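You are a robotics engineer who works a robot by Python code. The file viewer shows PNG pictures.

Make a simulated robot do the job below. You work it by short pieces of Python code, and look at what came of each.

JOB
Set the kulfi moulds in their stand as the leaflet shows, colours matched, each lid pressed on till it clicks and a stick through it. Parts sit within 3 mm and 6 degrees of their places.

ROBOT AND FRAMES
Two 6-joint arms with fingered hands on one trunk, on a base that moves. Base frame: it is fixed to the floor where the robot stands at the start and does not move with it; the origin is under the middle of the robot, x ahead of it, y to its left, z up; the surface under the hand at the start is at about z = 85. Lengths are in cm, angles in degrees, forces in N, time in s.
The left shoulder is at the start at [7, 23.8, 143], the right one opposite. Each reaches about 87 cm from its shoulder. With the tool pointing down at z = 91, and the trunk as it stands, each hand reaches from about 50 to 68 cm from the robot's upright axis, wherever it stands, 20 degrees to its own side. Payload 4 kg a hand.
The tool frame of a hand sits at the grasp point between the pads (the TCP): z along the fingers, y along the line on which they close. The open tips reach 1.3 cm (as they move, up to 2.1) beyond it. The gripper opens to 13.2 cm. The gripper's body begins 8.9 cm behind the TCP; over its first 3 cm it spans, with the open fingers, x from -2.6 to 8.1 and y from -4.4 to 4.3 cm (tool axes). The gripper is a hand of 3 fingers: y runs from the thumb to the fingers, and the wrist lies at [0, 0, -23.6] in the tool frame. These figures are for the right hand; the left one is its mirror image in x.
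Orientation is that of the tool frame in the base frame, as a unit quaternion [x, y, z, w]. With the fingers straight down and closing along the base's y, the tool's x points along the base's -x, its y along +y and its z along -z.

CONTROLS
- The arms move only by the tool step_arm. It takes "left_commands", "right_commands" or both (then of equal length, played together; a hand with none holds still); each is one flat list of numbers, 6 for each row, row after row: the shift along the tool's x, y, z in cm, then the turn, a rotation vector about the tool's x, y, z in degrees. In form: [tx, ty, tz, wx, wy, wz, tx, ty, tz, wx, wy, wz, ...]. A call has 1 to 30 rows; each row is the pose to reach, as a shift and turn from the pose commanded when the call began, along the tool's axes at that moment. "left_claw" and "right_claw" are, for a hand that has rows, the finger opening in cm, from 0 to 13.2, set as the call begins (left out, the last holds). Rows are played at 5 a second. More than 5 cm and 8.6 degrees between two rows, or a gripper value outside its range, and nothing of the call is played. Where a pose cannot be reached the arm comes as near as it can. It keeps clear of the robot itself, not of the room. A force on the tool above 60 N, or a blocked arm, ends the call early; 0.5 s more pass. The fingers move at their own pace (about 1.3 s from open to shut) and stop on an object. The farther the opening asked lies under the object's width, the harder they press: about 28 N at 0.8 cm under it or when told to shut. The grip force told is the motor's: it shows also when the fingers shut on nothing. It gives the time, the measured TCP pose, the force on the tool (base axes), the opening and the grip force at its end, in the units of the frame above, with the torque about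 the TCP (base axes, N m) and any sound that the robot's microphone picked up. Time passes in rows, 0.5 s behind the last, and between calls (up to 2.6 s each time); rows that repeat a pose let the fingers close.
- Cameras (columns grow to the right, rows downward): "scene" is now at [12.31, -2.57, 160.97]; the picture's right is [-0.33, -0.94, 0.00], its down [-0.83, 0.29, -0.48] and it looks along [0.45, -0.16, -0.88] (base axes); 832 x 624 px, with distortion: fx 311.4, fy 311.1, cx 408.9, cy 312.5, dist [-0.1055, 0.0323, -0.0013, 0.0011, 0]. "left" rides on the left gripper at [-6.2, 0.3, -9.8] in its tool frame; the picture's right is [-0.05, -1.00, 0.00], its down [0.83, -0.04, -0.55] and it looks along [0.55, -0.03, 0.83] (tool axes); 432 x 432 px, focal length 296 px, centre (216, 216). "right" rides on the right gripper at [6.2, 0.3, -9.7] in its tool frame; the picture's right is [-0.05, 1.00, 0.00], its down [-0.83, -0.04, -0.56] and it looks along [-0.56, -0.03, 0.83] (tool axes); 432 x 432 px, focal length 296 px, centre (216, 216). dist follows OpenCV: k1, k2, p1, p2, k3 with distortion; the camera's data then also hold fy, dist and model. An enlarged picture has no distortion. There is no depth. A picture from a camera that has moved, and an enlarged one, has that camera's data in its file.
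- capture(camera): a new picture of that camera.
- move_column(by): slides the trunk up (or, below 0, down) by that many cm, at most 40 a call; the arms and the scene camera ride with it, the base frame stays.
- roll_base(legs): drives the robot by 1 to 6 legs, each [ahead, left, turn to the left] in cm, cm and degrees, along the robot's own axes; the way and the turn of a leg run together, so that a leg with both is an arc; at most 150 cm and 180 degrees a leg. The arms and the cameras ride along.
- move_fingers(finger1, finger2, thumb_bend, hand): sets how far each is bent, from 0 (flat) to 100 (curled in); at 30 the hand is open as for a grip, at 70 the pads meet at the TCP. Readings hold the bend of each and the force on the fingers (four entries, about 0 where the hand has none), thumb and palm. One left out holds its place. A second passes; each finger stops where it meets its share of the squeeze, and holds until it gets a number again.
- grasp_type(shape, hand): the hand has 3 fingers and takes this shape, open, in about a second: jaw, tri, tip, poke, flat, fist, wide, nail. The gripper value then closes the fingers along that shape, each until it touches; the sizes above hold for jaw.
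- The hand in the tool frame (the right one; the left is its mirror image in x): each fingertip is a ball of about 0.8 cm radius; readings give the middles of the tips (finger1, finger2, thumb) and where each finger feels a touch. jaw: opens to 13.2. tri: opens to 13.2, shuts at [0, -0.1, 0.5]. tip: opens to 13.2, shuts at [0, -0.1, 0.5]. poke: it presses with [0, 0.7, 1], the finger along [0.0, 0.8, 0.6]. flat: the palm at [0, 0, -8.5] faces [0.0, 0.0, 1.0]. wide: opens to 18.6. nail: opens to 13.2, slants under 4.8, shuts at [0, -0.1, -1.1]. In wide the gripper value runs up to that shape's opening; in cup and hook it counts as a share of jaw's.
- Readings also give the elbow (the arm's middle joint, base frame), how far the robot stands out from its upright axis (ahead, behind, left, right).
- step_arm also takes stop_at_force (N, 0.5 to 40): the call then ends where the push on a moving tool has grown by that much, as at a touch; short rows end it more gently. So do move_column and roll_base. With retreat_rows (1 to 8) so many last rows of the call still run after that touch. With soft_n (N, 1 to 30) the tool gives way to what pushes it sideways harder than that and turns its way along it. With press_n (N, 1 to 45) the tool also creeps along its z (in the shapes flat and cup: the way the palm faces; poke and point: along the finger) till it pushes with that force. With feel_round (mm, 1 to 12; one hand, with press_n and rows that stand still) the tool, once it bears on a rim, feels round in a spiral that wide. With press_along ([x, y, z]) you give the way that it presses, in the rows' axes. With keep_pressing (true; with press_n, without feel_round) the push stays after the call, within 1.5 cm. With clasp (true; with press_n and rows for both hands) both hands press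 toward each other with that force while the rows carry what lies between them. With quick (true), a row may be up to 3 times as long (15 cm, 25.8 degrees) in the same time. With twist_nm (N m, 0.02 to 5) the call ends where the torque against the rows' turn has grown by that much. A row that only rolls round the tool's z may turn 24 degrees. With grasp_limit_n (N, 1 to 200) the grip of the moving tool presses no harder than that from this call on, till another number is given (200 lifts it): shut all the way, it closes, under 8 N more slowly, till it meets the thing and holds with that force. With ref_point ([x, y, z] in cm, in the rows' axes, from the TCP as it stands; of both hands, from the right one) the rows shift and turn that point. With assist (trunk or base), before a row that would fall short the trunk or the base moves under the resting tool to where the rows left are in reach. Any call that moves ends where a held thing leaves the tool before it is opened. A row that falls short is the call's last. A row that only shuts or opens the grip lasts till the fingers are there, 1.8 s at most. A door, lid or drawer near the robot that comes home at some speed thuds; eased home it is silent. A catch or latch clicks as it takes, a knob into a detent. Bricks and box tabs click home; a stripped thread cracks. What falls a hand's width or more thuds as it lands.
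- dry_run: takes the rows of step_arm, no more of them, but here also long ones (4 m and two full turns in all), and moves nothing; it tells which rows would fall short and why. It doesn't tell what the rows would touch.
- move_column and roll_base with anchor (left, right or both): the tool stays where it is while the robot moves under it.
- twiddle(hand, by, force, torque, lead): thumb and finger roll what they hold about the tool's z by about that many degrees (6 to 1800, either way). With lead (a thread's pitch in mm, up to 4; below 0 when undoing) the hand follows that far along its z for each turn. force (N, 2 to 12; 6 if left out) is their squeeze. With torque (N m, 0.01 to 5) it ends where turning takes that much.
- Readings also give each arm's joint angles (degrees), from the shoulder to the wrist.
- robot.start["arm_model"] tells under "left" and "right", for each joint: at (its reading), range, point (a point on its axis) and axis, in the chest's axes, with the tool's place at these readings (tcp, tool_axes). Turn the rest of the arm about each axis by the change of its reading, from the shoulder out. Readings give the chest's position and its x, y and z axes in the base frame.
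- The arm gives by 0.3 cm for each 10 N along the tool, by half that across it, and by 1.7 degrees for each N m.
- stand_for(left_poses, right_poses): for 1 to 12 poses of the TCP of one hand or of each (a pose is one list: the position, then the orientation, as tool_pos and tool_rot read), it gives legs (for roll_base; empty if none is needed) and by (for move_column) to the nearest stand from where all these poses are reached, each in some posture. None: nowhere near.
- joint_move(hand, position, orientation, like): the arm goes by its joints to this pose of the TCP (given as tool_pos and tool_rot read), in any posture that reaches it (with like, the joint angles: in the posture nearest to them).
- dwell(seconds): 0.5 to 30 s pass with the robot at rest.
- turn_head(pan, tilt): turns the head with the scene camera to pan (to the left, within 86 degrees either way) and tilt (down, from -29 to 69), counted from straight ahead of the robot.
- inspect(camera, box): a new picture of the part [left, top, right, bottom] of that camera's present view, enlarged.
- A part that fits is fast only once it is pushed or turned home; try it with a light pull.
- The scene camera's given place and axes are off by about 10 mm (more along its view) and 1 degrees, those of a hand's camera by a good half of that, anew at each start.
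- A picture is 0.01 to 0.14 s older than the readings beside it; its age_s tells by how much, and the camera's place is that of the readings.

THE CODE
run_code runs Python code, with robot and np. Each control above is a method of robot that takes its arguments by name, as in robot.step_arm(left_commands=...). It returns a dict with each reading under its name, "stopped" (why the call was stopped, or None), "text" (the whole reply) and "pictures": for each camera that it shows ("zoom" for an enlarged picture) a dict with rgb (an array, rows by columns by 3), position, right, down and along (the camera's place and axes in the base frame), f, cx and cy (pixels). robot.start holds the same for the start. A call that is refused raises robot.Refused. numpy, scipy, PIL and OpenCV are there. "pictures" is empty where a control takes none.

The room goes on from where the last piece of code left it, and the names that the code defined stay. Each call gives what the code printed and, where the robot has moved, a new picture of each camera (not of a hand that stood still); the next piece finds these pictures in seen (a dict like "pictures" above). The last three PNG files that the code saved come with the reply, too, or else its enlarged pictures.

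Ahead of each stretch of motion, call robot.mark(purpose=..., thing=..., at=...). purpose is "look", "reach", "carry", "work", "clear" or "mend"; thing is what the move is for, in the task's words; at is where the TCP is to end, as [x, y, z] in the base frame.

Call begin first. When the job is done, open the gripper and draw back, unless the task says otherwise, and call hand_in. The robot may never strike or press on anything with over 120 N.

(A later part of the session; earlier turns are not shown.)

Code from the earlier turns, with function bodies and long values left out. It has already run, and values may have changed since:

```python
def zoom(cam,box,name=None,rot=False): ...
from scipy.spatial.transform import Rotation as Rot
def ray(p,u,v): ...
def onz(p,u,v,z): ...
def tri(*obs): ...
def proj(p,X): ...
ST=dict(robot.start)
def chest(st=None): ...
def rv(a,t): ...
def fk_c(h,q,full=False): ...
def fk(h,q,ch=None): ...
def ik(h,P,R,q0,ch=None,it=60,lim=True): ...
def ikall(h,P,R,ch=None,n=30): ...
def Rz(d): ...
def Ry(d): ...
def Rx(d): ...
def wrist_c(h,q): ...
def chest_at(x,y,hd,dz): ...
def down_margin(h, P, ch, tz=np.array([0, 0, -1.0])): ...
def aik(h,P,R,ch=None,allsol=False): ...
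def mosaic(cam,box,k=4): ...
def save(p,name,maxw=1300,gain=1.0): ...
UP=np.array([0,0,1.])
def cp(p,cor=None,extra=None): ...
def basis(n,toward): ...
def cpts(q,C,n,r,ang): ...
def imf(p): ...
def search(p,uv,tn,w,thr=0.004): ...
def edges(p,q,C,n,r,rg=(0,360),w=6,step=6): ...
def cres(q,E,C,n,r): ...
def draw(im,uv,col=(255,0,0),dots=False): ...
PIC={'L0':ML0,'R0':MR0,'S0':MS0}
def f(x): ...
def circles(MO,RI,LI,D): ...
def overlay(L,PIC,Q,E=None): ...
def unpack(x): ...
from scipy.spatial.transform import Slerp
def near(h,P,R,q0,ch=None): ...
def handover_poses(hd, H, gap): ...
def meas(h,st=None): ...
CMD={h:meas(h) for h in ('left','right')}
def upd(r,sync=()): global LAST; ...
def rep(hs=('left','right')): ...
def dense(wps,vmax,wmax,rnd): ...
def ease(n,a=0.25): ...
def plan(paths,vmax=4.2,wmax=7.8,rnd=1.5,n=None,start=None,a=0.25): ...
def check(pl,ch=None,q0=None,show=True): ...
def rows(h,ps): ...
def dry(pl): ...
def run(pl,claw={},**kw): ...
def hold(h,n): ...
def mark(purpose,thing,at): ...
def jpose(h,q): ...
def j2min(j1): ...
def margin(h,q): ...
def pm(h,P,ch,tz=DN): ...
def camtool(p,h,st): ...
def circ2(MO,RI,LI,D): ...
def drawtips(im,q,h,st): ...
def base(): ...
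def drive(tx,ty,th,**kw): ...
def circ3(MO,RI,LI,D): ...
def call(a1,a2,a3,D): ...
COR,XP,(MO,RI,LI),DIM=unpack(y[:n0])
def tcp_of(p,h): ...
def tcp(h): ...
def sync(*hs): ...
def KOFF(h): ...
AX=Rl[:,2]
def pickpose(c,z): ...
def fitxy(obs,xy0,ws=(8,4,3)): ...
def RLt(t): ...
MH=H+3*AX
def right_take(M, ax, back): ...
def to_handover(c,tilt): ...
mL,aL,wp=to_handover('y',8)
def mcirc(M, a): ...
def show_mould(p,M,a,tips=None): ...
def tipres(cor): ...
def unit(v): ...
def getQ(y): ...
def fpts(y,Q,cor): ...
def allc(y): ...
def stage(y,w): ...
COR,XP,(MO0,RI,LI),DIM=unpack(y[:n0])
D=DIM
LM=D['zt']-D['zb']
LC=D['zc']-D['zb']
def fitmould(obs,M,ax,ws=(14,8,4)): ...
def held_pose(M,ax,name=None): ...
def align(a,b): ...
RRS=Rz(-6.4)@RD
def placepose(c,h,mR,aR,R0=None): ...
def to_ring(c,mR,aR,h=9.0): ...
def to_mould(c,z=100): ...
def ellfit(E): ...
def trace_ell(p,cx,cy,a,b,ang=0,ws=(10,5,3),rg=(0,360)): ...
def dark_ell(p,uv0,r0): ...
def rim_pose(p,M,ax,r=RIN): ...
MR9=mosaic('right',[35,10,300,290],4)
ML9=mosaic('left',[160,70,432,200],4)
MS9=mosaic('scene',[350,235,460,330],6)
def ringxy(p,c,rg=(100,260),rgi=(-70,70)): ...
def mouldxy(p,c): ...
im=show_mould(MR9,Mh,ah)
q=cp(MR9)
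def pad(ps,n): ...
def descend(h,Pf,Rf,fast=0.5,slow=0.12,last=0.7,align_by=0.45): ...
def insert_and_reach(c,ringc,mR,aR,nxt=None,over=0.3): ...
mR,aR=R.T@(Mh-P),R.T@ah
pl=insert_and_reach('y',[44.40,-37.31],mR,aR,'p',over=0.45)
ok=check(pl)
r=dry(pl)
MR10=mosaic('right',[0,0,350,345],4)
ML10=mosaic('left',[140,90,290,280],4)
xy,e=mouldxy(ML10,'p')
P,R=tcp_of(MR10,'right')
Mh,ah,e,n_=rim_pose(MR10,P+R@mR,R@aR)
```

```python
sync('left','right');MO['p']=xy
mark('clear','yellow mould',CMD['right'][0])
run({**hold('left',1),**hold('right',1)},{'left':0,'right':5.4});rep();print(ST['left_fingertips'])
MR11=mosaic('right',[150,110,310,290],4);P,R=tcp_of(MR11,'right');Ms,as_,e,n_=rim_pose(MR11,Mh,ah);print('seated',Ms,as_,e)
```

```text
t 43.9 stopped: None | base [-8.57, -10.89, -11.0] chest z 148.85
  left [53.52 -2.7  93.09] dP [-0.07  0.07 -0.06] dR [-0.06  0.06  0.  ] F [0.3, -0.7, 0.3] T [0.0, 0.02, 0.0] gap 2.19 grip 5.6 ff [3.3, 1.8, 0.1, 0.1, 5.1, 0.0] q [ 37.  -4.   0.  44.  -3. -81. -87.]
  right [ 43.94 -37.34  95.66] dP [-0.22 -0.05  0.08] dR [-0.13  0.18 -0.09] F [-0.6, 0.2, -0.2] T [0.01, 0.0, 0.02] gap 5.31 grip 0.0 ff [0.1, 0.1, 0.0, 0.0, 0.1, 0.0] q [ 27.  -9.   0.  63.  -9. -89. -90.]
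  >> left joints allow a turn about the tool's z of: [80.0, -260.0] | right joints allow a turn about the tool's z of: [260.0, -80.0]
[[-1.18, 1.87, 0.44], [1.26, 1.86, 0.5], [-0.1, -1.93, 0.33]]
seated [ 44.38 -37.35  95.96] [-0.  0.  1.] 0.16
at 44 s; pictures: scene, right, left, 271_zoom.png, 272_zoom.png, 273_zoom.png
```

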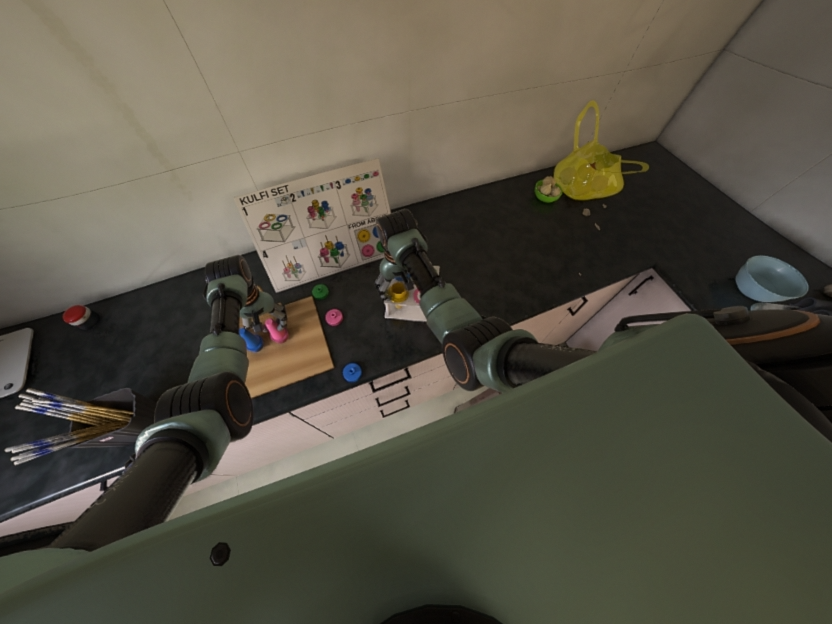

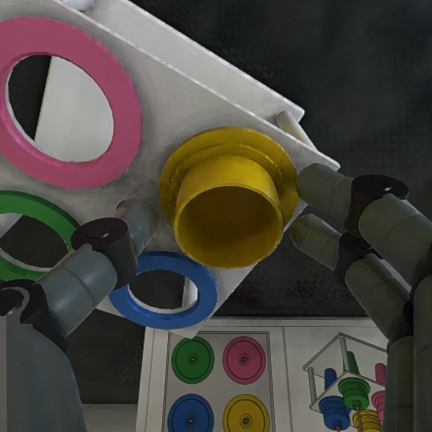

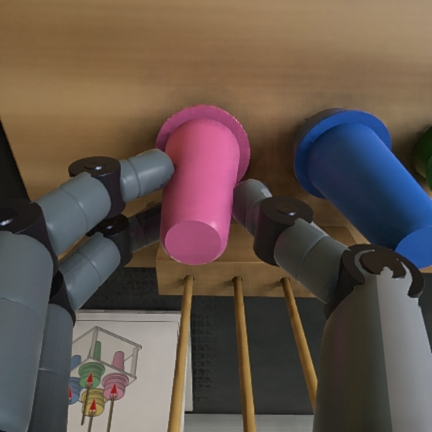

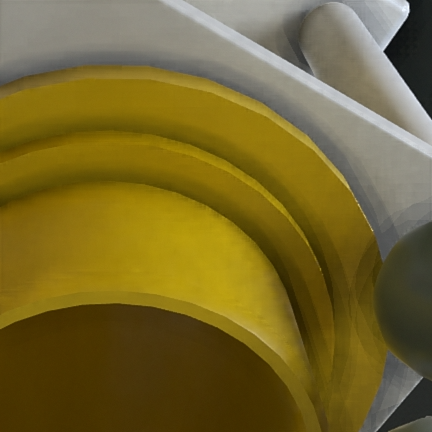

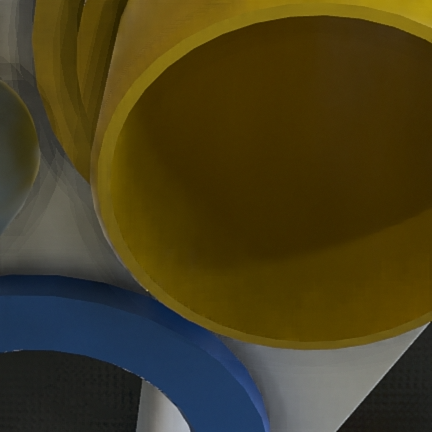

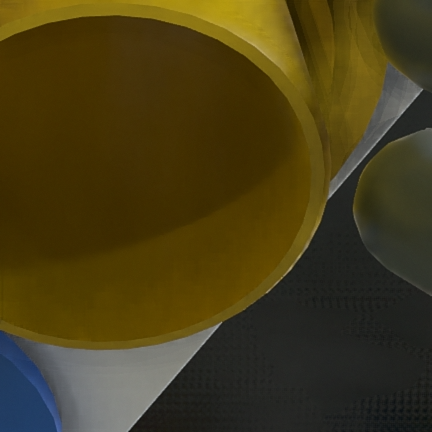

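```python
def from_ring():
    P,R=CMD['right'];Pf,Rf=right_take(MH,AX,3.6);sl=Slerp([0,1],Rot.from_matrix([R,Rf]));Ri=lambda t:sl(t).as_matrix()
    return [(P+[0,0,3.5],Ri(0.02)),(P+[0,0,9]+0.15*(Pf-P)*[1,1,0],Ri(0.25)),(np.r_[(P+0.55*(Pf-P))[:2],108.5],Ri(0.62)),(Pf,Rf)]
def go_handover(c,name):
    global mL,aL
    sync('left','right');mL,aL,wp=to_handover(c,0)
    pl=plan({'left':wp,'right':from_ring()},vmax=3,wmax=7.3);ok=check(pl);r=robot.dry_run(**{h+'_commands':rows(h,ps) for h,ps in pl.items()})
    print('min distance mouth-right TCP',min(np.linalg.norm(a[0]+a[1]@mL-b[0]) for a,b in zip(pl['left'],pl['right'])))
    if ok and 'would fall short' not in r['text']:
        mark('carry',name,wp[-1][0]);run(pl);rep();return True
    print(r['text']);return False
def look_handover():
    pr=mosaic('right',[150,95,310,235],4);pl_=mosaic('left',[135,90,280,280],4)
    P,R=tcp_of(pl_,'left');M0,a0=P+R@mL,R@aL
    M1,a1,e=fitmould([(pl_,LC,D['rc'],(-70,70)),(pl_,LM,D['rt'],(-100,100))],M0,a0,ws=(18,10,5,3))
    M2,a2,e2,n_=rim_pose(pr,M1,a1);print('nominal',M0,a0,'\nleft',M1,a1,e,'\nright',M2,a2,e2,n_)
    a,b=show_mould(pr,M2,a2),show_mould(pl_,M1,a1);hh=min(len(a),len(b));save(np.hstack([a[:hh],b[-hh:]]),'a.png')
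    return M1,a1,M2,a2
if go_handover('p','pink mould'):M1,a1,M2,a2=look_handover()
```

```text
left 17 rows; margin 11.2 min [  20.   -4.    0.   46.   -3.  -98. -103.] max [ 36.   8.   0.  72.  94. -83. -86.] step 8.7
right 17 rows; margin 2.9 min [  20.   -9.    0.   57.   -8. -103. -103.] max [ 28.   9.   0.  78.  96. -90. -86.] step 9.9
min distance mouth-right TCP 3.2509844662809466
t 47.8 stopped: None | base [-8.56, -10.89, -11.0] chest z 148.72
  left [ 42.27 -16.29 109.75] dP [-0.07  0.06 -0.09] dR [ 0.18 -0.14  0.25] F [0.0, 0.9, -0.1] T [0.02, 0.05, 0.0] gap 2.13 grip 5.6 ff [3.6, 2.1, 0.1, 0.0, 5.8, 0.1] q [  19.    5.    0.   58.   94.  -92. -103.]
  right [ 40.03 -26.87 110.04] dP [-0.25 -0.08  0.12] dR [ 0.15 -0.18  0.13] F [-0.3, 0.4, 0.3] T [-0.02, 0.03, -0.02] gap 5.34 grip 0.0 ff [0.0, 0.1, 0.0, 0.0, 0.0, 0.0] q [  20.    7.    0.   58.   96.  -94. -103.]
  >> left joints allow a turn about the tool's z of: [60.0, -270.0] | right joints allow a turn about the tool's z of: [270.0, -70.0]
nominal [ 40.97 -23.63 109.84] [-0.19 -0.98 -0.  ] 
left [ 40.88 -23.5  109.84] [-0.2  -0.98 -0.  ] 0.23 
right [ 41.16 -23.4  109.93] [-0.19 -0.98 -0.01] 0.13 90
at 48 s; pictures: scene, right, left, a.png
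```

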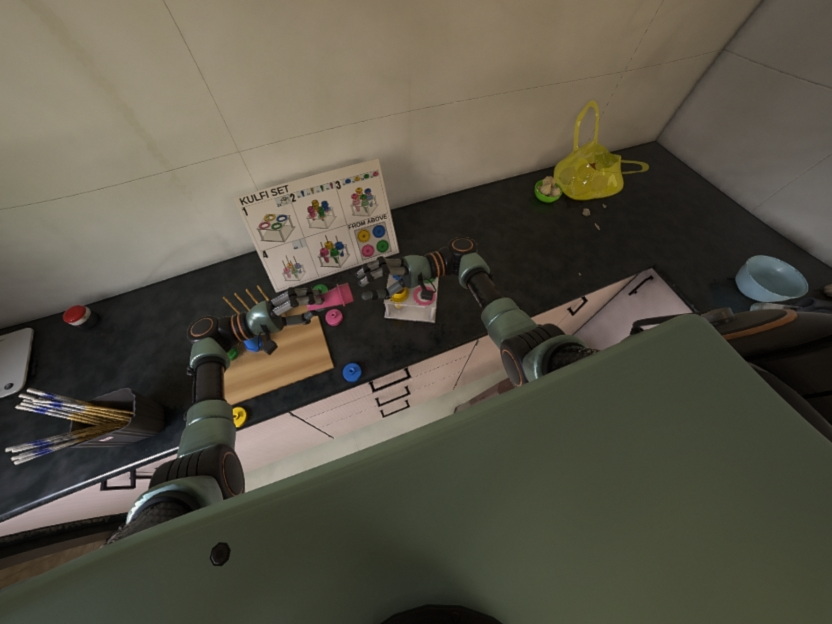

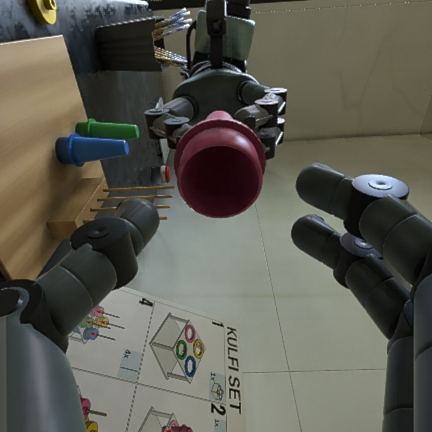

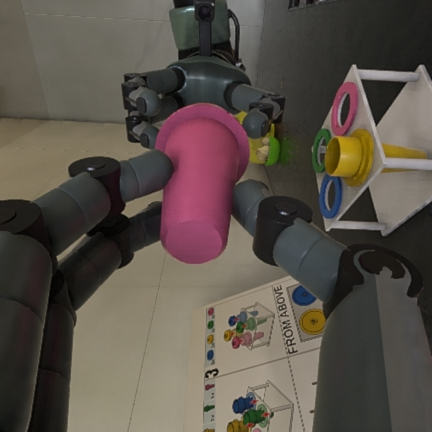

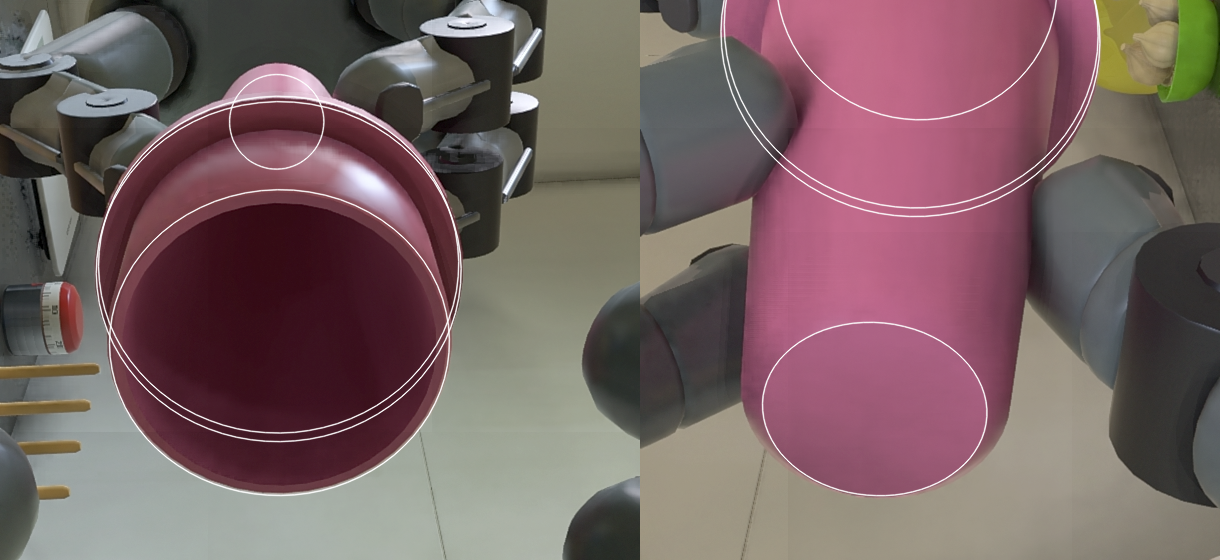

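```python
def take_over(M2,a2,name):
    sync('left','right')
    _,R=right_take(M2,a2,0);Pt=M2-R@np.array([-0.21,0.02,-0.33])
    pl=plan({'right':[(Pt-2*R[:,2],R),(Pt,R)]},vmax=1.2,wmax=3,rnd=0.8)
    mark('reach',name+' (hand-over)',Pt);run(pl,stop_at_force=4)
    if ST['stopped']:rep();return False
    run(hold('right',1),{'right':0});rep(['right']);ff=ST['right_finger forces']
    if min(ff[0],ff[1])>1 and ff[4]>2.5 and 3.2<ST['right_finger_gap']<3.7:
        mark('clear',name,CMD['left'][0]);run(hold('left',1),{'left':4.0});rep();return True
    return False
def held():
    pr=mosaic('right',[150,110,310,290],4);P,R=tcp_of(pr,'right');Mh,ah,e,n_=rim_pose(pr,P+R@[-0.21,0.02,-0.3],-R[:,2]);save(show_mould(pr,Mh,ah),'a.png')
    print('held',R.T@(Mh-P),R.T@ah,e,n_);return R.T@(Mh-P),R.T@ah,e
def to_ring(c,mR,aR,h=10.6):
    P,R=CMD['right'];Pf,Rf=placepose(c,h,mR,aR);sl=Slerp([0,1],Rot.from_matrix([R,Rf]));Ri=lambda t:sl(t).as_matrix()
    P1=P-3*R[:,2]
    return [(P1,Ri(0.02)),(np.r_[(P1+0.55*(Pf-P1))[:2],109.5],Ri(0.4)),(np.r_[(P1+0.97*(Pf-P1))[:2],107.6],Ri(0.82)),(Pf,Rf)]
def tipclear(pl,mR,aR,placed):
    m=99
    for P,R in pl['right']:
        tip=P+R@(mR-LM*aR)
        for c in placed:m=min(m,np.hypot(max(0,np.linalg.norm(tip[:2]-RI[c])-2.1),max(0,tip[2]-96.0))-1.1)
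    return m
if take_over(M2,unit(a1+a2),'pink mould'):
    mR,aR,e=held()
    RI['p']=np.array([39.82,-43.04]);RI['y']=np.array([44.38,-37.34]);RI['g']=np.array([45.56,-47.68]);RI['b']=RI['y']+RI['g']-RI['p']
    sync('left','right')
    pl=plan({'right':to_ring('p',mR,aR,9.6),'left':to_mould('b')},vmax=3,wmax=7.5,rnd=1.0);ok=check(pl);r=dry(pl);print('tip clearance',tipclear(pl,mR,aR,'y'))
```

```text
t 51.3 stopped: None | base [-8.56, -10.89, -11.0] chest z 148.72
  right [ 40.82 -22.88 109.73] dP [-0.2   0.16 -0.18] dR [-0.24 -0.11  0.02] F [0.7, -0.1, -0.4] T [-0.01, 0.0, -0.02] gap 3.34 grip 10.1 ff [5.3, 4.7, 0.0, 0.0, 9.7, 0.0] q [  19.    3.    0.   58.   92.  -91. -103.]
  >> right joints allow a turn about the tool's z of: [270.0, -70.0]
t 52.5 stopped: None | base [-8.56, -10.89, -11.0] chest z 148.72
  left [ 42.27 -16.27 109.74] dP [-0.1   0.11  0.05] dR [ 0.18 -0.14 -0.02] F [0.2, -0.1, -0.3] T [0.01, 0.01, 0.0] gap 3.88 grip 0.0 ff [0.1, 0.0, 0.0, 0.1, 0.0, 0.1] q [  19.    5.    0.   58.   94.  -92. -103.]
  right [ 40.97 -22.92 109.78] dP [-0.05  0.12 -0.13] dR [-0.24 -0.11  0.02] F [0.1, -0.4, 0.0] T [-0.04, -0.03, 0.02] gap 3.32 grip 10.4 ff [5.2, 4.7, 0.0, 0.0, 9.6, 0.1] q [  19.    3.    0.   58.   92.  -91. -102.]
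  >> left joints allow a turn about the tool's z of: [60.0, -270.0]
held [-0.13  0.06 -0.47] [-0.01  0.   -1.  ] 0.17 87
right 16 rows; margin 3.2 min [  19.   -2.    0.   59.   -1. -112. -102.] max [ 24.  15.   0.  88.  93. -92. -84.] step 11.0
left 16 rows; margin 13.5 min [  19.    4.    0.   58.    3. -101. -102.] max [ 34.  15.   0.  70.  94. -92. -88.] step 9.2
every row is in reach
left fingertips at the last pose, as now bent (base frame): [[53.1, 1.9, 99.5], [55.5, 1.5, 99.5], [55.4, 7.3, 99.6]]
right fingertips at the last pose, as now bent (base frame): [[38.7, -40.4, 104.5], [41.0, -40.7, 104.5], [39.3, -45.6, 104.6]]
tip clearance 2.629377175814001
at 53 s; pictures: scene, right, left, a.png
```

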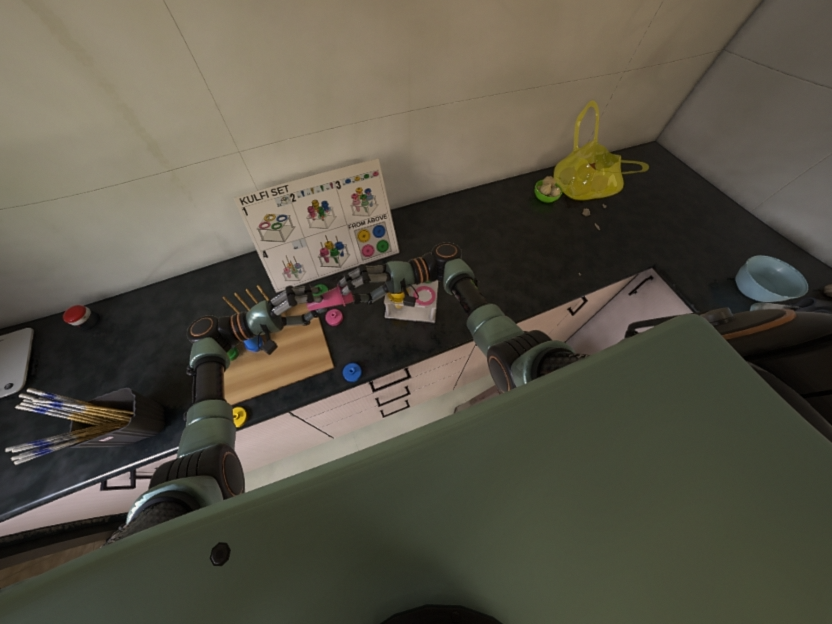

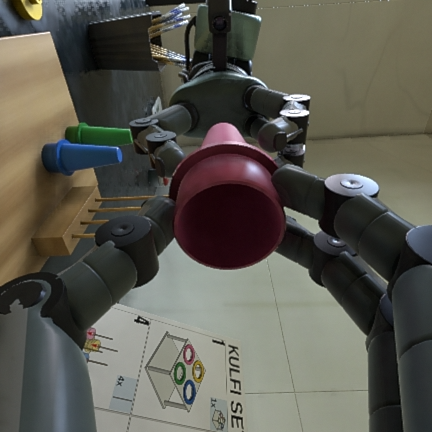

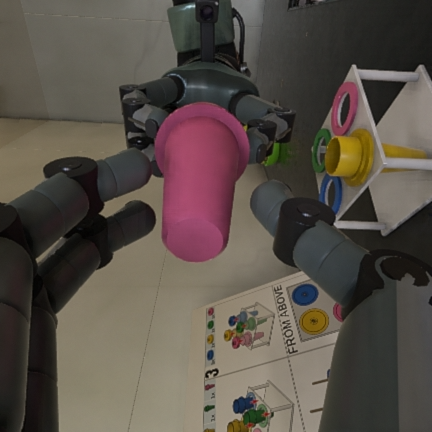

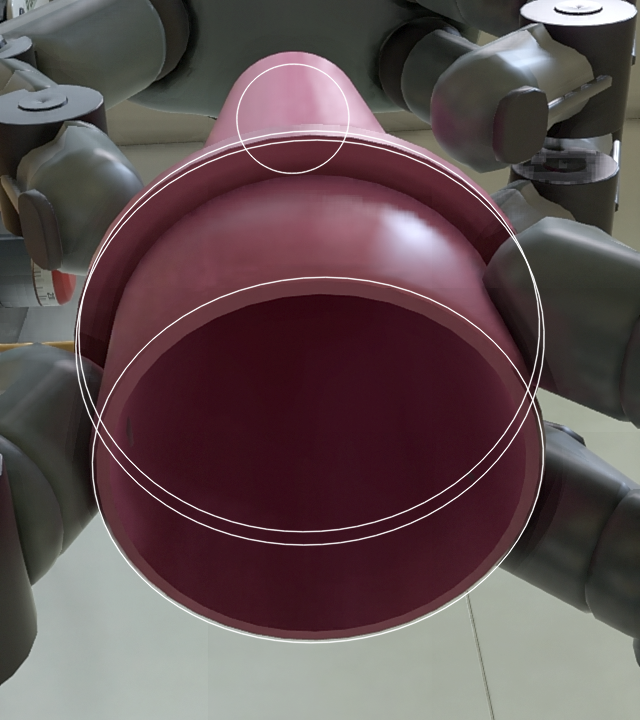

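```python
mark('carry','pink mould',pl['right'][-1][0]);run(pl);rep()
def look_ring(c,nxt,key):
    pr=mosaic('right',[100,60,330,290],4);PIC['R'+key]=pr
    P,R=tcp_of(pr,'right');Mh,ah,e,n_=rim_pose(pr,P+R@mR,R@aR);print('held',Mh,ah,e,R.T@(Mh-P),R.T@ah)
    xy,e=fitxy([(pr,D['zr'],3.11,(60,110,250,300)),(pr,D['zr'],D['ri'],(-100,100))],RI[c],ws=(10,5,3));print('ring',xy,e,RI[c])
    im=show_mould(pr,Mh,ah);q=cp(pr)
    for r_ in (3.11,D['ri']):draw(im,proj(q,cpts(q,np.r_[xy,D['zr']],UP,r_,np.arange(0,361,5))),(255,255,255))
    save(im,'a.png')
    if nxt:
        pl_=mosaic('left',[160,70,260,200],4);m,e=mouldxy(pl_,nxt);print('next mould',m,e,MO[nxt])
        if e<0.7 and np.linalg.norm(m-MO[nxt])<0.4:MO[nxt]=m
        q=cp(pl_);im=pl_['rgb'].copy()
        for z,r_ in ((D['zt'],D['rt']),(D['zc'],D['rc'])):draw(im,proj(q,cpts(q,np.r_[MO[nxt],z],UP,r_,np.arange(0,361,5))),(255,255,255))
        save(im,'b.png')
    return R.T@(Mh-P),R.T@ah,xy
mR,aR,rxy=look_ring('p','b','12')
```

```text
t 56.1 stopped: None | base [-8.56, -10.89, -11.0] chest z 148.91
  left [54.84  4.39 99.89] dP [-0.05 -0.05 -0.11] dR [-0.23  0.02 -0.36] F [0.5, 0.3, -0.7] T [-0.03, 0.02, -0.01] gap 3.87 grip 0.0 ff [0.0, 0.1, 0.0, 0.1, 0.0, 0.0] q [ 34.   4.   0.  62.   3. -95. -92.]
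  right [ 39.52 -43.1  104.99] dP [-0.16 -0.02 -0.09] dR [-0.01  0.28  0.09] F [-0.4, 0.0, -0.3] T [-0.02, 0.03, 0.01] gap 3.26 grip 10.1 ff [5.5, 4.8, 0.0, 0.0, 9.5, 0.1] q [  23.   -2.    0.   88.   -1. -110.  -95.]
  >> left joints allow a turn about the tool's z of: [80.0, -260.0] | right joints allow a turn about the tool's z of: [260.0, -70.0]
held [ 39.6  -42.94 105.41] [ 0.01 -0.    1.  ] 0.16 [-0.12  0.06 -0.44] [-0.01  0.01 -1.  ]
ring [ 39.56 -42.98] 0.85 [ 39.82 -43.04]
next mould [54.99  4.31] 0.85 [54.86  4.29]
at 56 s; pictures: scene, right, left, a.png, b.png
```

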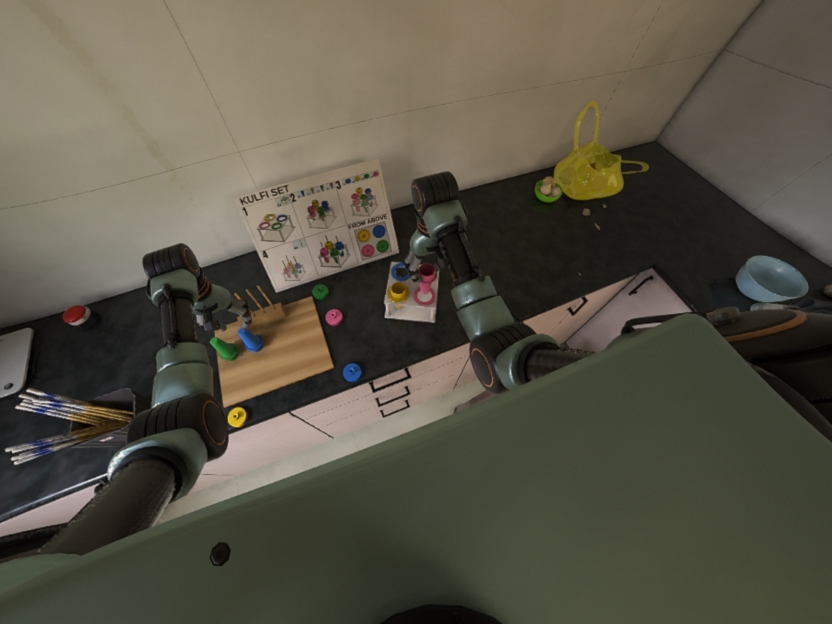

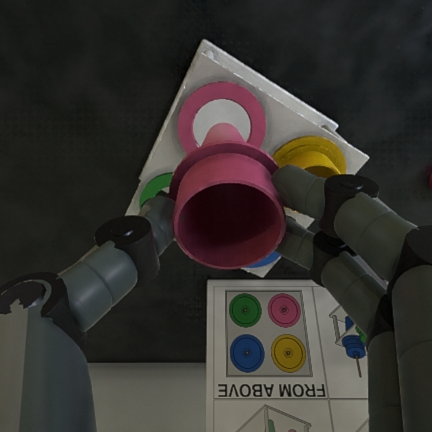

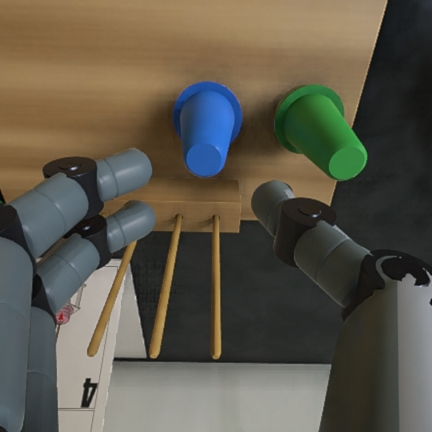

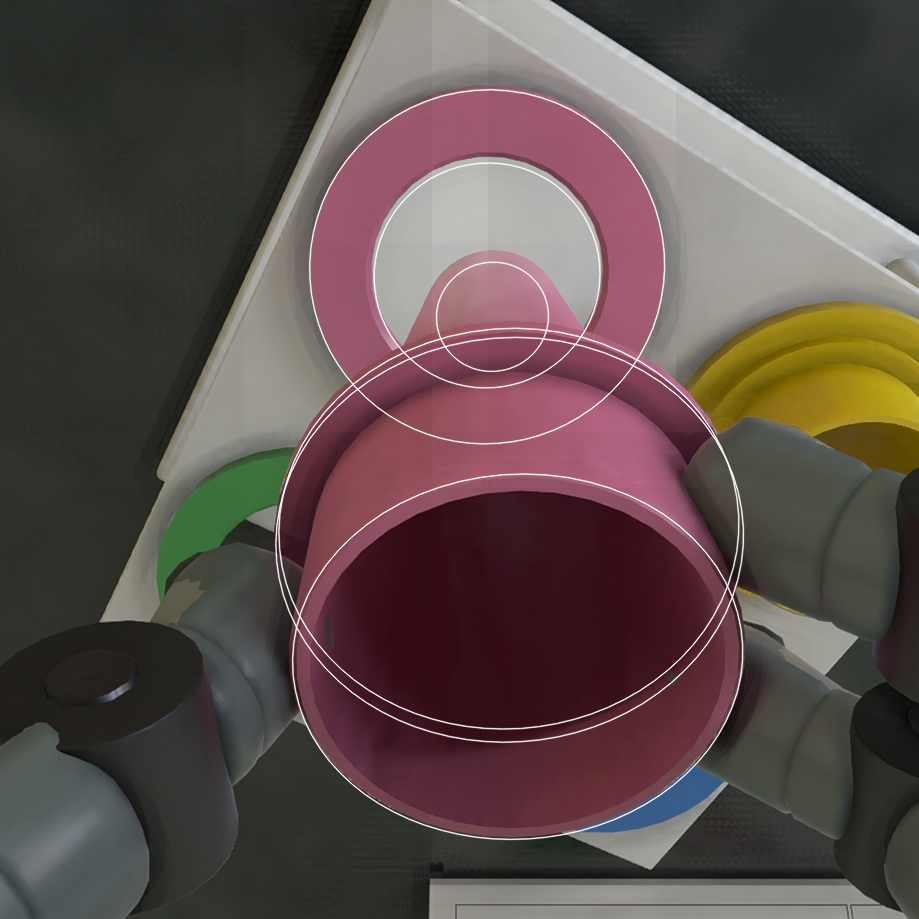

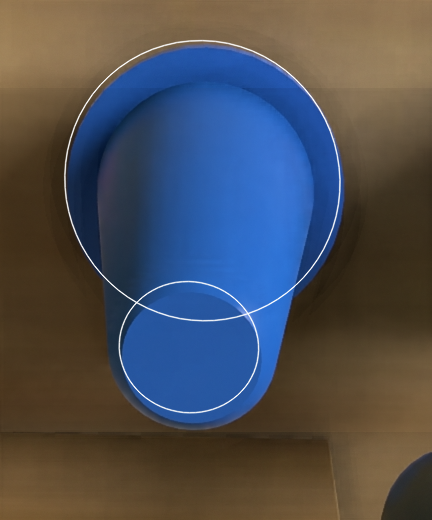

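```python
def seat(c,name,rxy,nxt):
    sync('left','right')
    pl=insert_and_reach(c,rxy,mR,aR,nxt,over=0.45);ok=check(pl);r=robot.dry_run(**{h+'_commands':rows(h,ps) for h,ps in pl.items()})
    if not ok or 'would fall short' in r['text']:print(r['text']);return
    mark('carry',name,pl['right'][-1][0]);run(pl,stop_at_force=3);rep()
    pr=mosaic('right',[130,100,330,290],4);P,R=tcp_of(pr,'right');Mh,ah,e,n_=rim_pose(pr,P+R@mR,R@aR);print('held',Mh,ah,e,R.T@(Mh-P),R.T@ah);save(pr,'a.png',gain=1.3)
    if nxt:
        pl_=mosaic('left',[140,90,290,280],4);xy,e=mouldxy(pl_,nxt);P,R=tcp_of(pl_,'left');print('next in tool',xy,e,R.T@(np.r_[xy,P[2]-0.5]-P));MO[nxt]=xy
        save(pl_,'b.png')
MO['b']=np.array([54.99,4.31])
seat('p','pink mould',rxy,'b')
```

```text
right 25 rows; margin 5.9 min [  21.   -2.    0.   72.   -2. -109.  -95.] max [ 23.  -2.   0.  86.  -1. -93. -94.] step 0.9
left 25 rows; margin 18.4 min [ 34.   3.   0.  44.   3. -94. -92.] max [ 37.   4.   0.  60.   3. -80. -92.] step 1.5
t 61.4 stopped: stopped in row 24 (right hand): the force on the tool changed by as much as was asked; the commanded pose now lies on the row's line, as far along as the tool got | base [-8.56, -10.89, -11.0] chest z 148.91
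  left [54.97  4.44 93.08] dP [0. 0. 0.] dR [0. 0. 0.] F [0.0, -0.1, -0.6] T [-0.03, 0.01, -0.04] gap 3.87 grip 0.1 ff [0.0, 0.0, 0.1, 0.0, 0.0, 0.1] q [ 36.   3.   0.  45.   3. -81. -92.]
  right [ 39.55 -43.05  95.5 ] dP [0. 0. 0.] dR [0. 0. 0.] F [0.8, 0.3, 0.5] T [-0.04, 0.0, -0.02] gap 3.26 grip 10.8 ff [5.8, 4.8, 0.0, 0.1, 9.7, 0.1] q [ 21.  -2.   0.  74.  -1. -94. -94.]
  >> left joints allow a turn about the tool's z of: [80.0, -260.0] | right joints allow a turn about the tool's z of: [260.0, -70.0] | stopped in row 24 (right hand): the force on the tool changed by as much as was asked; the commanded pose now lies on the row's line, as far along as the tool got
held [ 39.77 -43.05  95.98] [-0. -0.  1.] 0.17 [-0.12  0.05 -0.45] [-0.01  0.   -1.  ]
next in tool [54.89  4.29] 0.17 [-0.11  0.1   0.5 ]
at 61 s; pictures: scene, right, left, a.png, b.png
```

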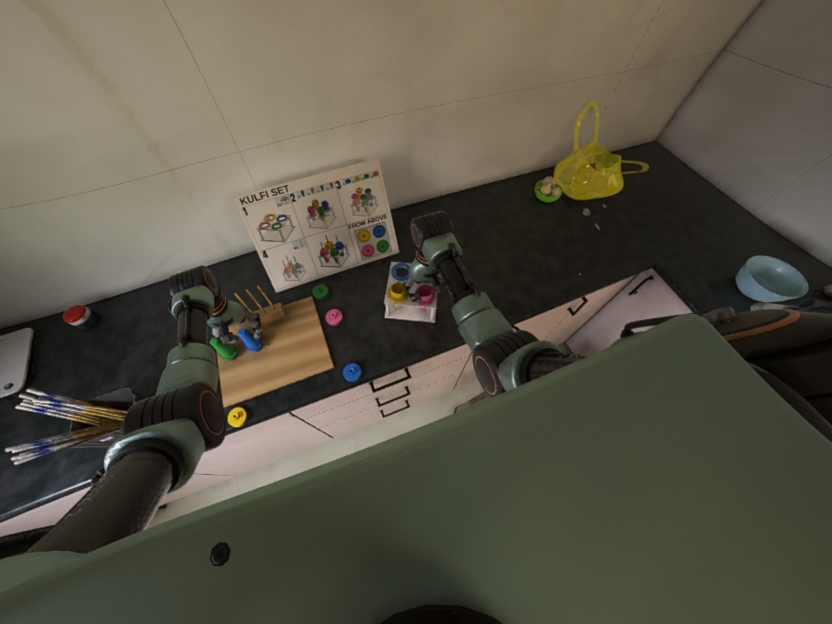

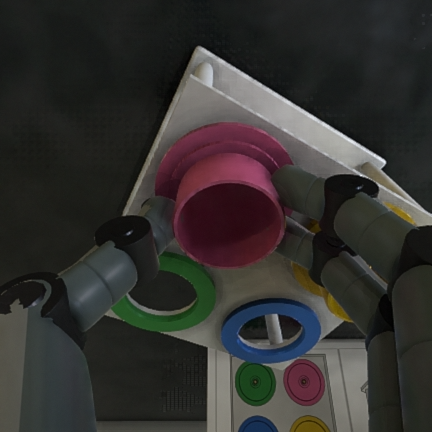

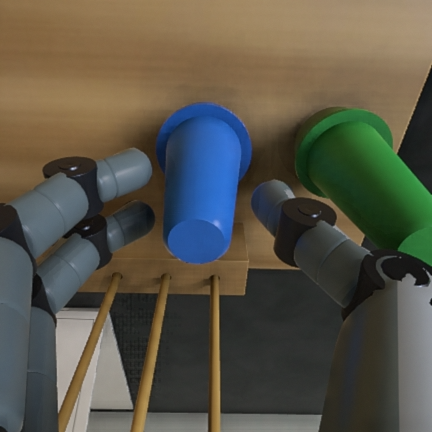

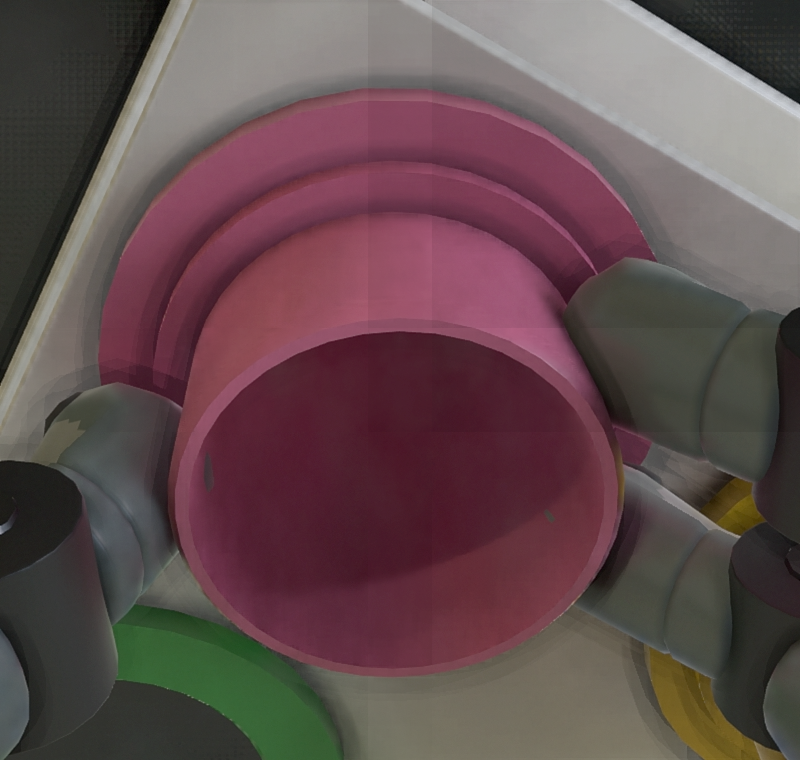

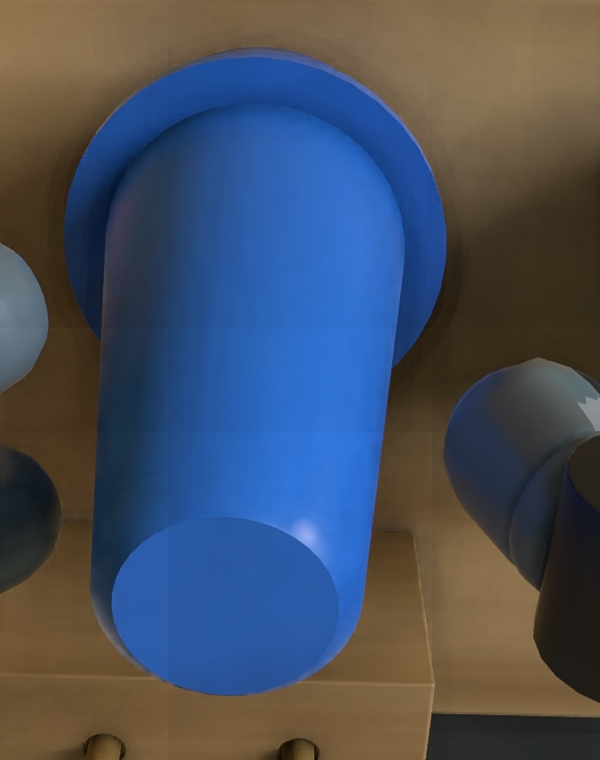

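```python
def swap(name_rel):
    sync('left','right');mark('clear',name_rel,CMD['right'][0])
    run({**hold('left',1),**hold('right',1)},{'left':0,'right':5.4});rep();ff=ST['left_finger forces']
    return min(ff[0],ff[1])>0.8 and ff[4]>2.5 and 1.9<ST['left_finger_gap']<2.6 and ST['right_finger_gap']>5
if swap('pink mould') and go_handover('b','blue mould'):M1,a1,M2,a2=look_handover()
```

```text
t 62.9 stopped: None | base [-8.56, -10.89, -11.0] chest z 148.91
  left [54.95  4.44 93.09] dP [-0.06  0.07  0.04] dR [0.   0.15 0.01] F [-0.4, -0.1, 0.6] T [0.03, 0.01, -0.01] gap 1.99 grip 5.8 ff [3.6, 1.8, 0.0, 0.0, 5.2, 0.0] q [ 36.   3.   0.  45.   3. -81. -92.]
  right [ 39.52 -43.09  95.48] dP [-0.13 -0.01 -0.04] dR [-0.21  0.08  0.  ] F [0.5, 0.1, -0.2] T [-0.03, -0.01, 0.01] gap 5.24 grip 0.1 ff [0.0, 0.1, 0.0, 0.0, 0.0, 0.1] q [ 21.  -2.   0.  74.  -1. -94. -94.]
  >> left joints allow a turn about the tool's z of: [80.0, -260.0] | right joints allow a turn about the tool's z of: [260.0, -70.0]
left 17 rows; margin 14.4 min [  20.    4.    0.   46.    3.  -98. -103.] max [ 36.  11.   0.  70.  94. -82. -88.] step 8.5
right 17 rows; margin 9.0 min [  19.   -1.    0.   56.   -1. -105. -103.] max [ 22.  13.   0.  83.  96. -93. -86.] step 10.1
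min distance mouth-right TCP 3.2509844662809466
t 66.7 stopped: None | base [-8.56, -10.89, -11.0] chest z 148.77
  left [ 42.27 -16.62 109.94] dP [-0.09 -0.06  0.03] dR [-0.05  0.15  0.18] F [0.2, -0.4, 0.9] T [0.01, -0.01, -0.03] gap 2.08 grip 8.3 ff [5.2, 2.5, 0.1, 0.0, 7.4, 0.0] q [  19.    4.    0.   58.   94.  -92. -102.]
  right [ 40.11 -26.78 110.11] dP [-0.17  0.01  0.19] dR [ 0.22 -0.27 -0.12] F [0.3, 0.8, -1.1] T [-0.03, 0.03, 0.03] gap 5.24 grip 0.1 ff [0.0, 0.0, 0.1, 0.0, 0.0, 0.0] q [  20.    7.    0.   57.   96.  -94. -103.]
  >> left joints allow a turn about the tool's z of: [70.0, -270.0] | right joints allow a turn about the tool's z of: [270.0, -70.0]
nominal [ 40.96 -23.67 109.84] [-0.19 -0.98 -0.  ] 
left [ 40.93 -24.35 110.06] [-0.22 -0.98  0.02] 0.51 
right [ 41.27 -23.53 110.22] [-0.15 -0.99 -0.01] 0.13 90
at 67 s; pictures: scene, right, left, a.png
```

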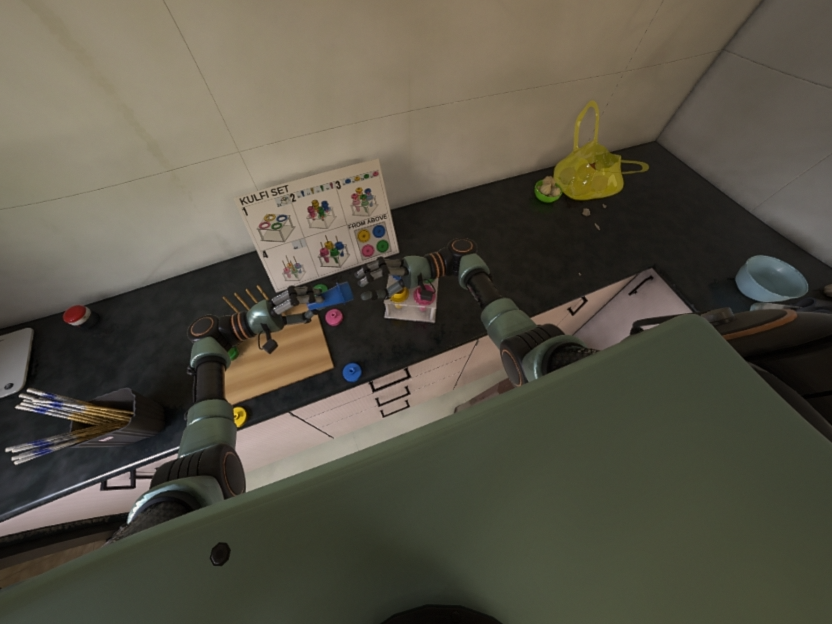

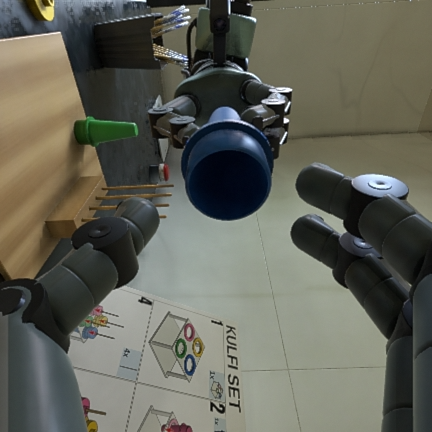

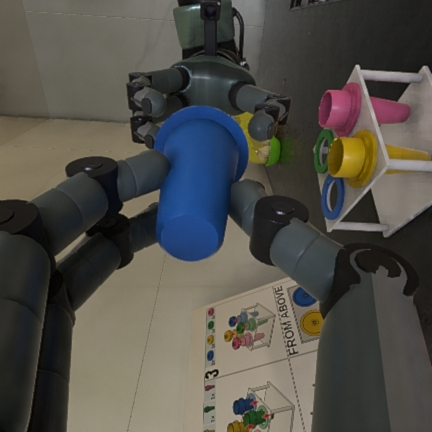

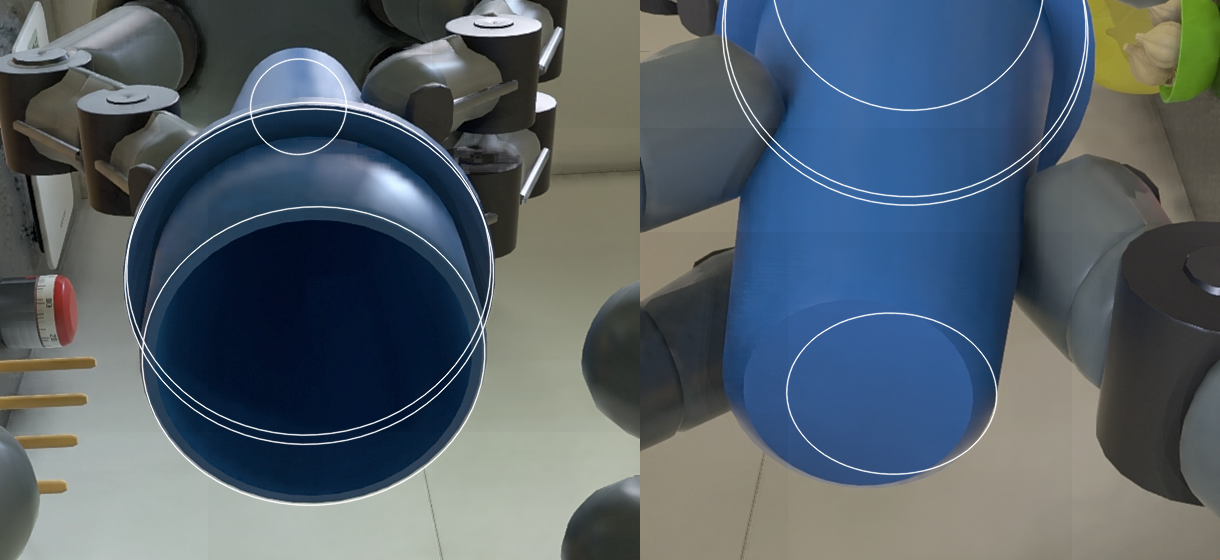

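```python
if take_over(M2,a2,'blue mould'):
    mR,aR,e=held()
    RI['p']=np.array([39.72,-43.03]);RI['y']=np.array([44.32,-37.30]);RI['g']=np.array([45.48,-47.65]);RI['b']=RI['y']+RI['g']-RI['p']
    sync('left','right')
    pl=plan({'right':to_ring('b',mR,aR,9.6),'left':to_mould('g')},vmax=3,wmax=7.5,rnd=1.0);ok=check(pl);r=dry(pl);tc=tipclear(pl,mR,aR,'yp');print('tip clearance',tc)
    if ok and e<0.4 and tc>1.5 and 'would fall short' not in r['text']:
        mark('carry','blue mould',pl['right'][-1][0]);run(pl);rep();mR,aR,rxy=look_ring('b','g','13')
```

```text
t 70.1 stopped: None | base [-8.56, -10.89, -11.0] chest z 148.77
  right [ 41.03 -23.   110.08] dP [-0.09  0.17 -0.12] dR [-0.11  0.41  0.03] F [0.7, -0.2, -0.7] T [-0.01, 0.01, 0.02] gap 3.31 grip 10.5 ff [4.8, 4.5, 0.0, 0.1, 10.2, 0.1] q [  22.    3.    0.   55.   92.  -94. -103.]
  >> right joints allow a turn about the tool's z of: [270.0, -60.0]
t 71.3 stopped: None | base [-8.56, -10.89, -11.0] chest z 148.77
  left [ 42.23 -16.57 109.9 ] dP [-0.16  0.05  0.14] dR [ 0.07 -0.   -0.06] F [-0.1, 0.6, -0.2] T [-0.01, -0.01, 0.0] gap 3.9 grip 0.0 ff [0.1, 0.0, 0.1, 0.1, 0.0, 0.0] q [  19.    4.    0.   58.   94.  -92. -102.]
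  right [ 41.05 -23.   110.11] dP [-0.07  0.17 -0.09] dR [-0.11  0.41  0.03] F [0.1, 0.9, -0.6] T [0.02, 0.01, 0.0] gap 3.31 grip 9.7 ff [4.9, 4.8, 0.0, 0.1, 9.9, 0.0] q [  22.    3.    0.   55.   92.  -94. -103.]
  >> left joints allow a turn about the tool's z of: [70.0, -270.0]
held [-0.19  0.13 -0.41] [-0.01  0.02 -1.  ] 0.16 90
right 16 rows; margin 12.9 min [  22.   -4.    0.   53.   -2. -101. -103.] max [ 44.  10.   0.  60.  92. -95. -91.] step 9.1
left 16 rows; margin 14.2 min [  19.    5.    0.   58.   10. -101. -102.] max [ 35.  20.   0.  66.  94. -92. -91.] step 8.6
every row is in reach
left fingertips at the last pose, as now bent (base frame): [[54.4, 9.2, 99.6], [56.8, 8.8, 99.7], [56.7, 14.6, 99.7]]
right fingertips at the last pose, as now bent (base frame): [[48.9, -39.4, 104.6], [51.3, -39.6, 104.7], [49.5, -44.6, 104.6]]
tip clearance 3.4460620089333625
t 74.9 stopped: None | base [-8.56, -10.89, -11.0] chest z 148.87
  left [ 56.12  11.68 100.17] dP [-0.02 -0.06  0.17] dR [-0.11  0.01 -0.25] F [0.1, 0.0, -0.2] T [0.0, -0.01, 0.0] gap 3.93 grip 0.1 ff [0.1, 0.0, 0.1, 0.0, 0.0, 0.1] q [ 35.  12.   0.  59.  10. -94. -96.]
  right [ 49.91 -41.92 105.06] dP [ 0.03  0.1  -0.08] dR [0.13 0.12 0.09] F [-1.0, 0.9, -0.8] T [0.0, -0.04, -0.07] gap 3.26 grip 10.2 ff [5.2, 4.7, 0.1, 0.1, 9.7, 0.1] q [ 44.  -4.   0.  54.  -2. -98. -92.]
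  >> left joints allow a turn about the tool's z of: [70.0, -260.0] | right joints allow a turn about the tool's z of: [260.0, -80.0]
held [ 50.11 -41.79 105.48] [ 0. -0.  1.] 0.15 [-0.17  0.14 -0.38] [-0.    0.02 -1.  ]
ring [ 50.01 -41.79] 0.98 [ 50.08 -41.92]
next mould [56.24 11.65] 0.34 [56.11 11.59]
at 75 s; pictures: scene, right, left, a.png, b.png
```

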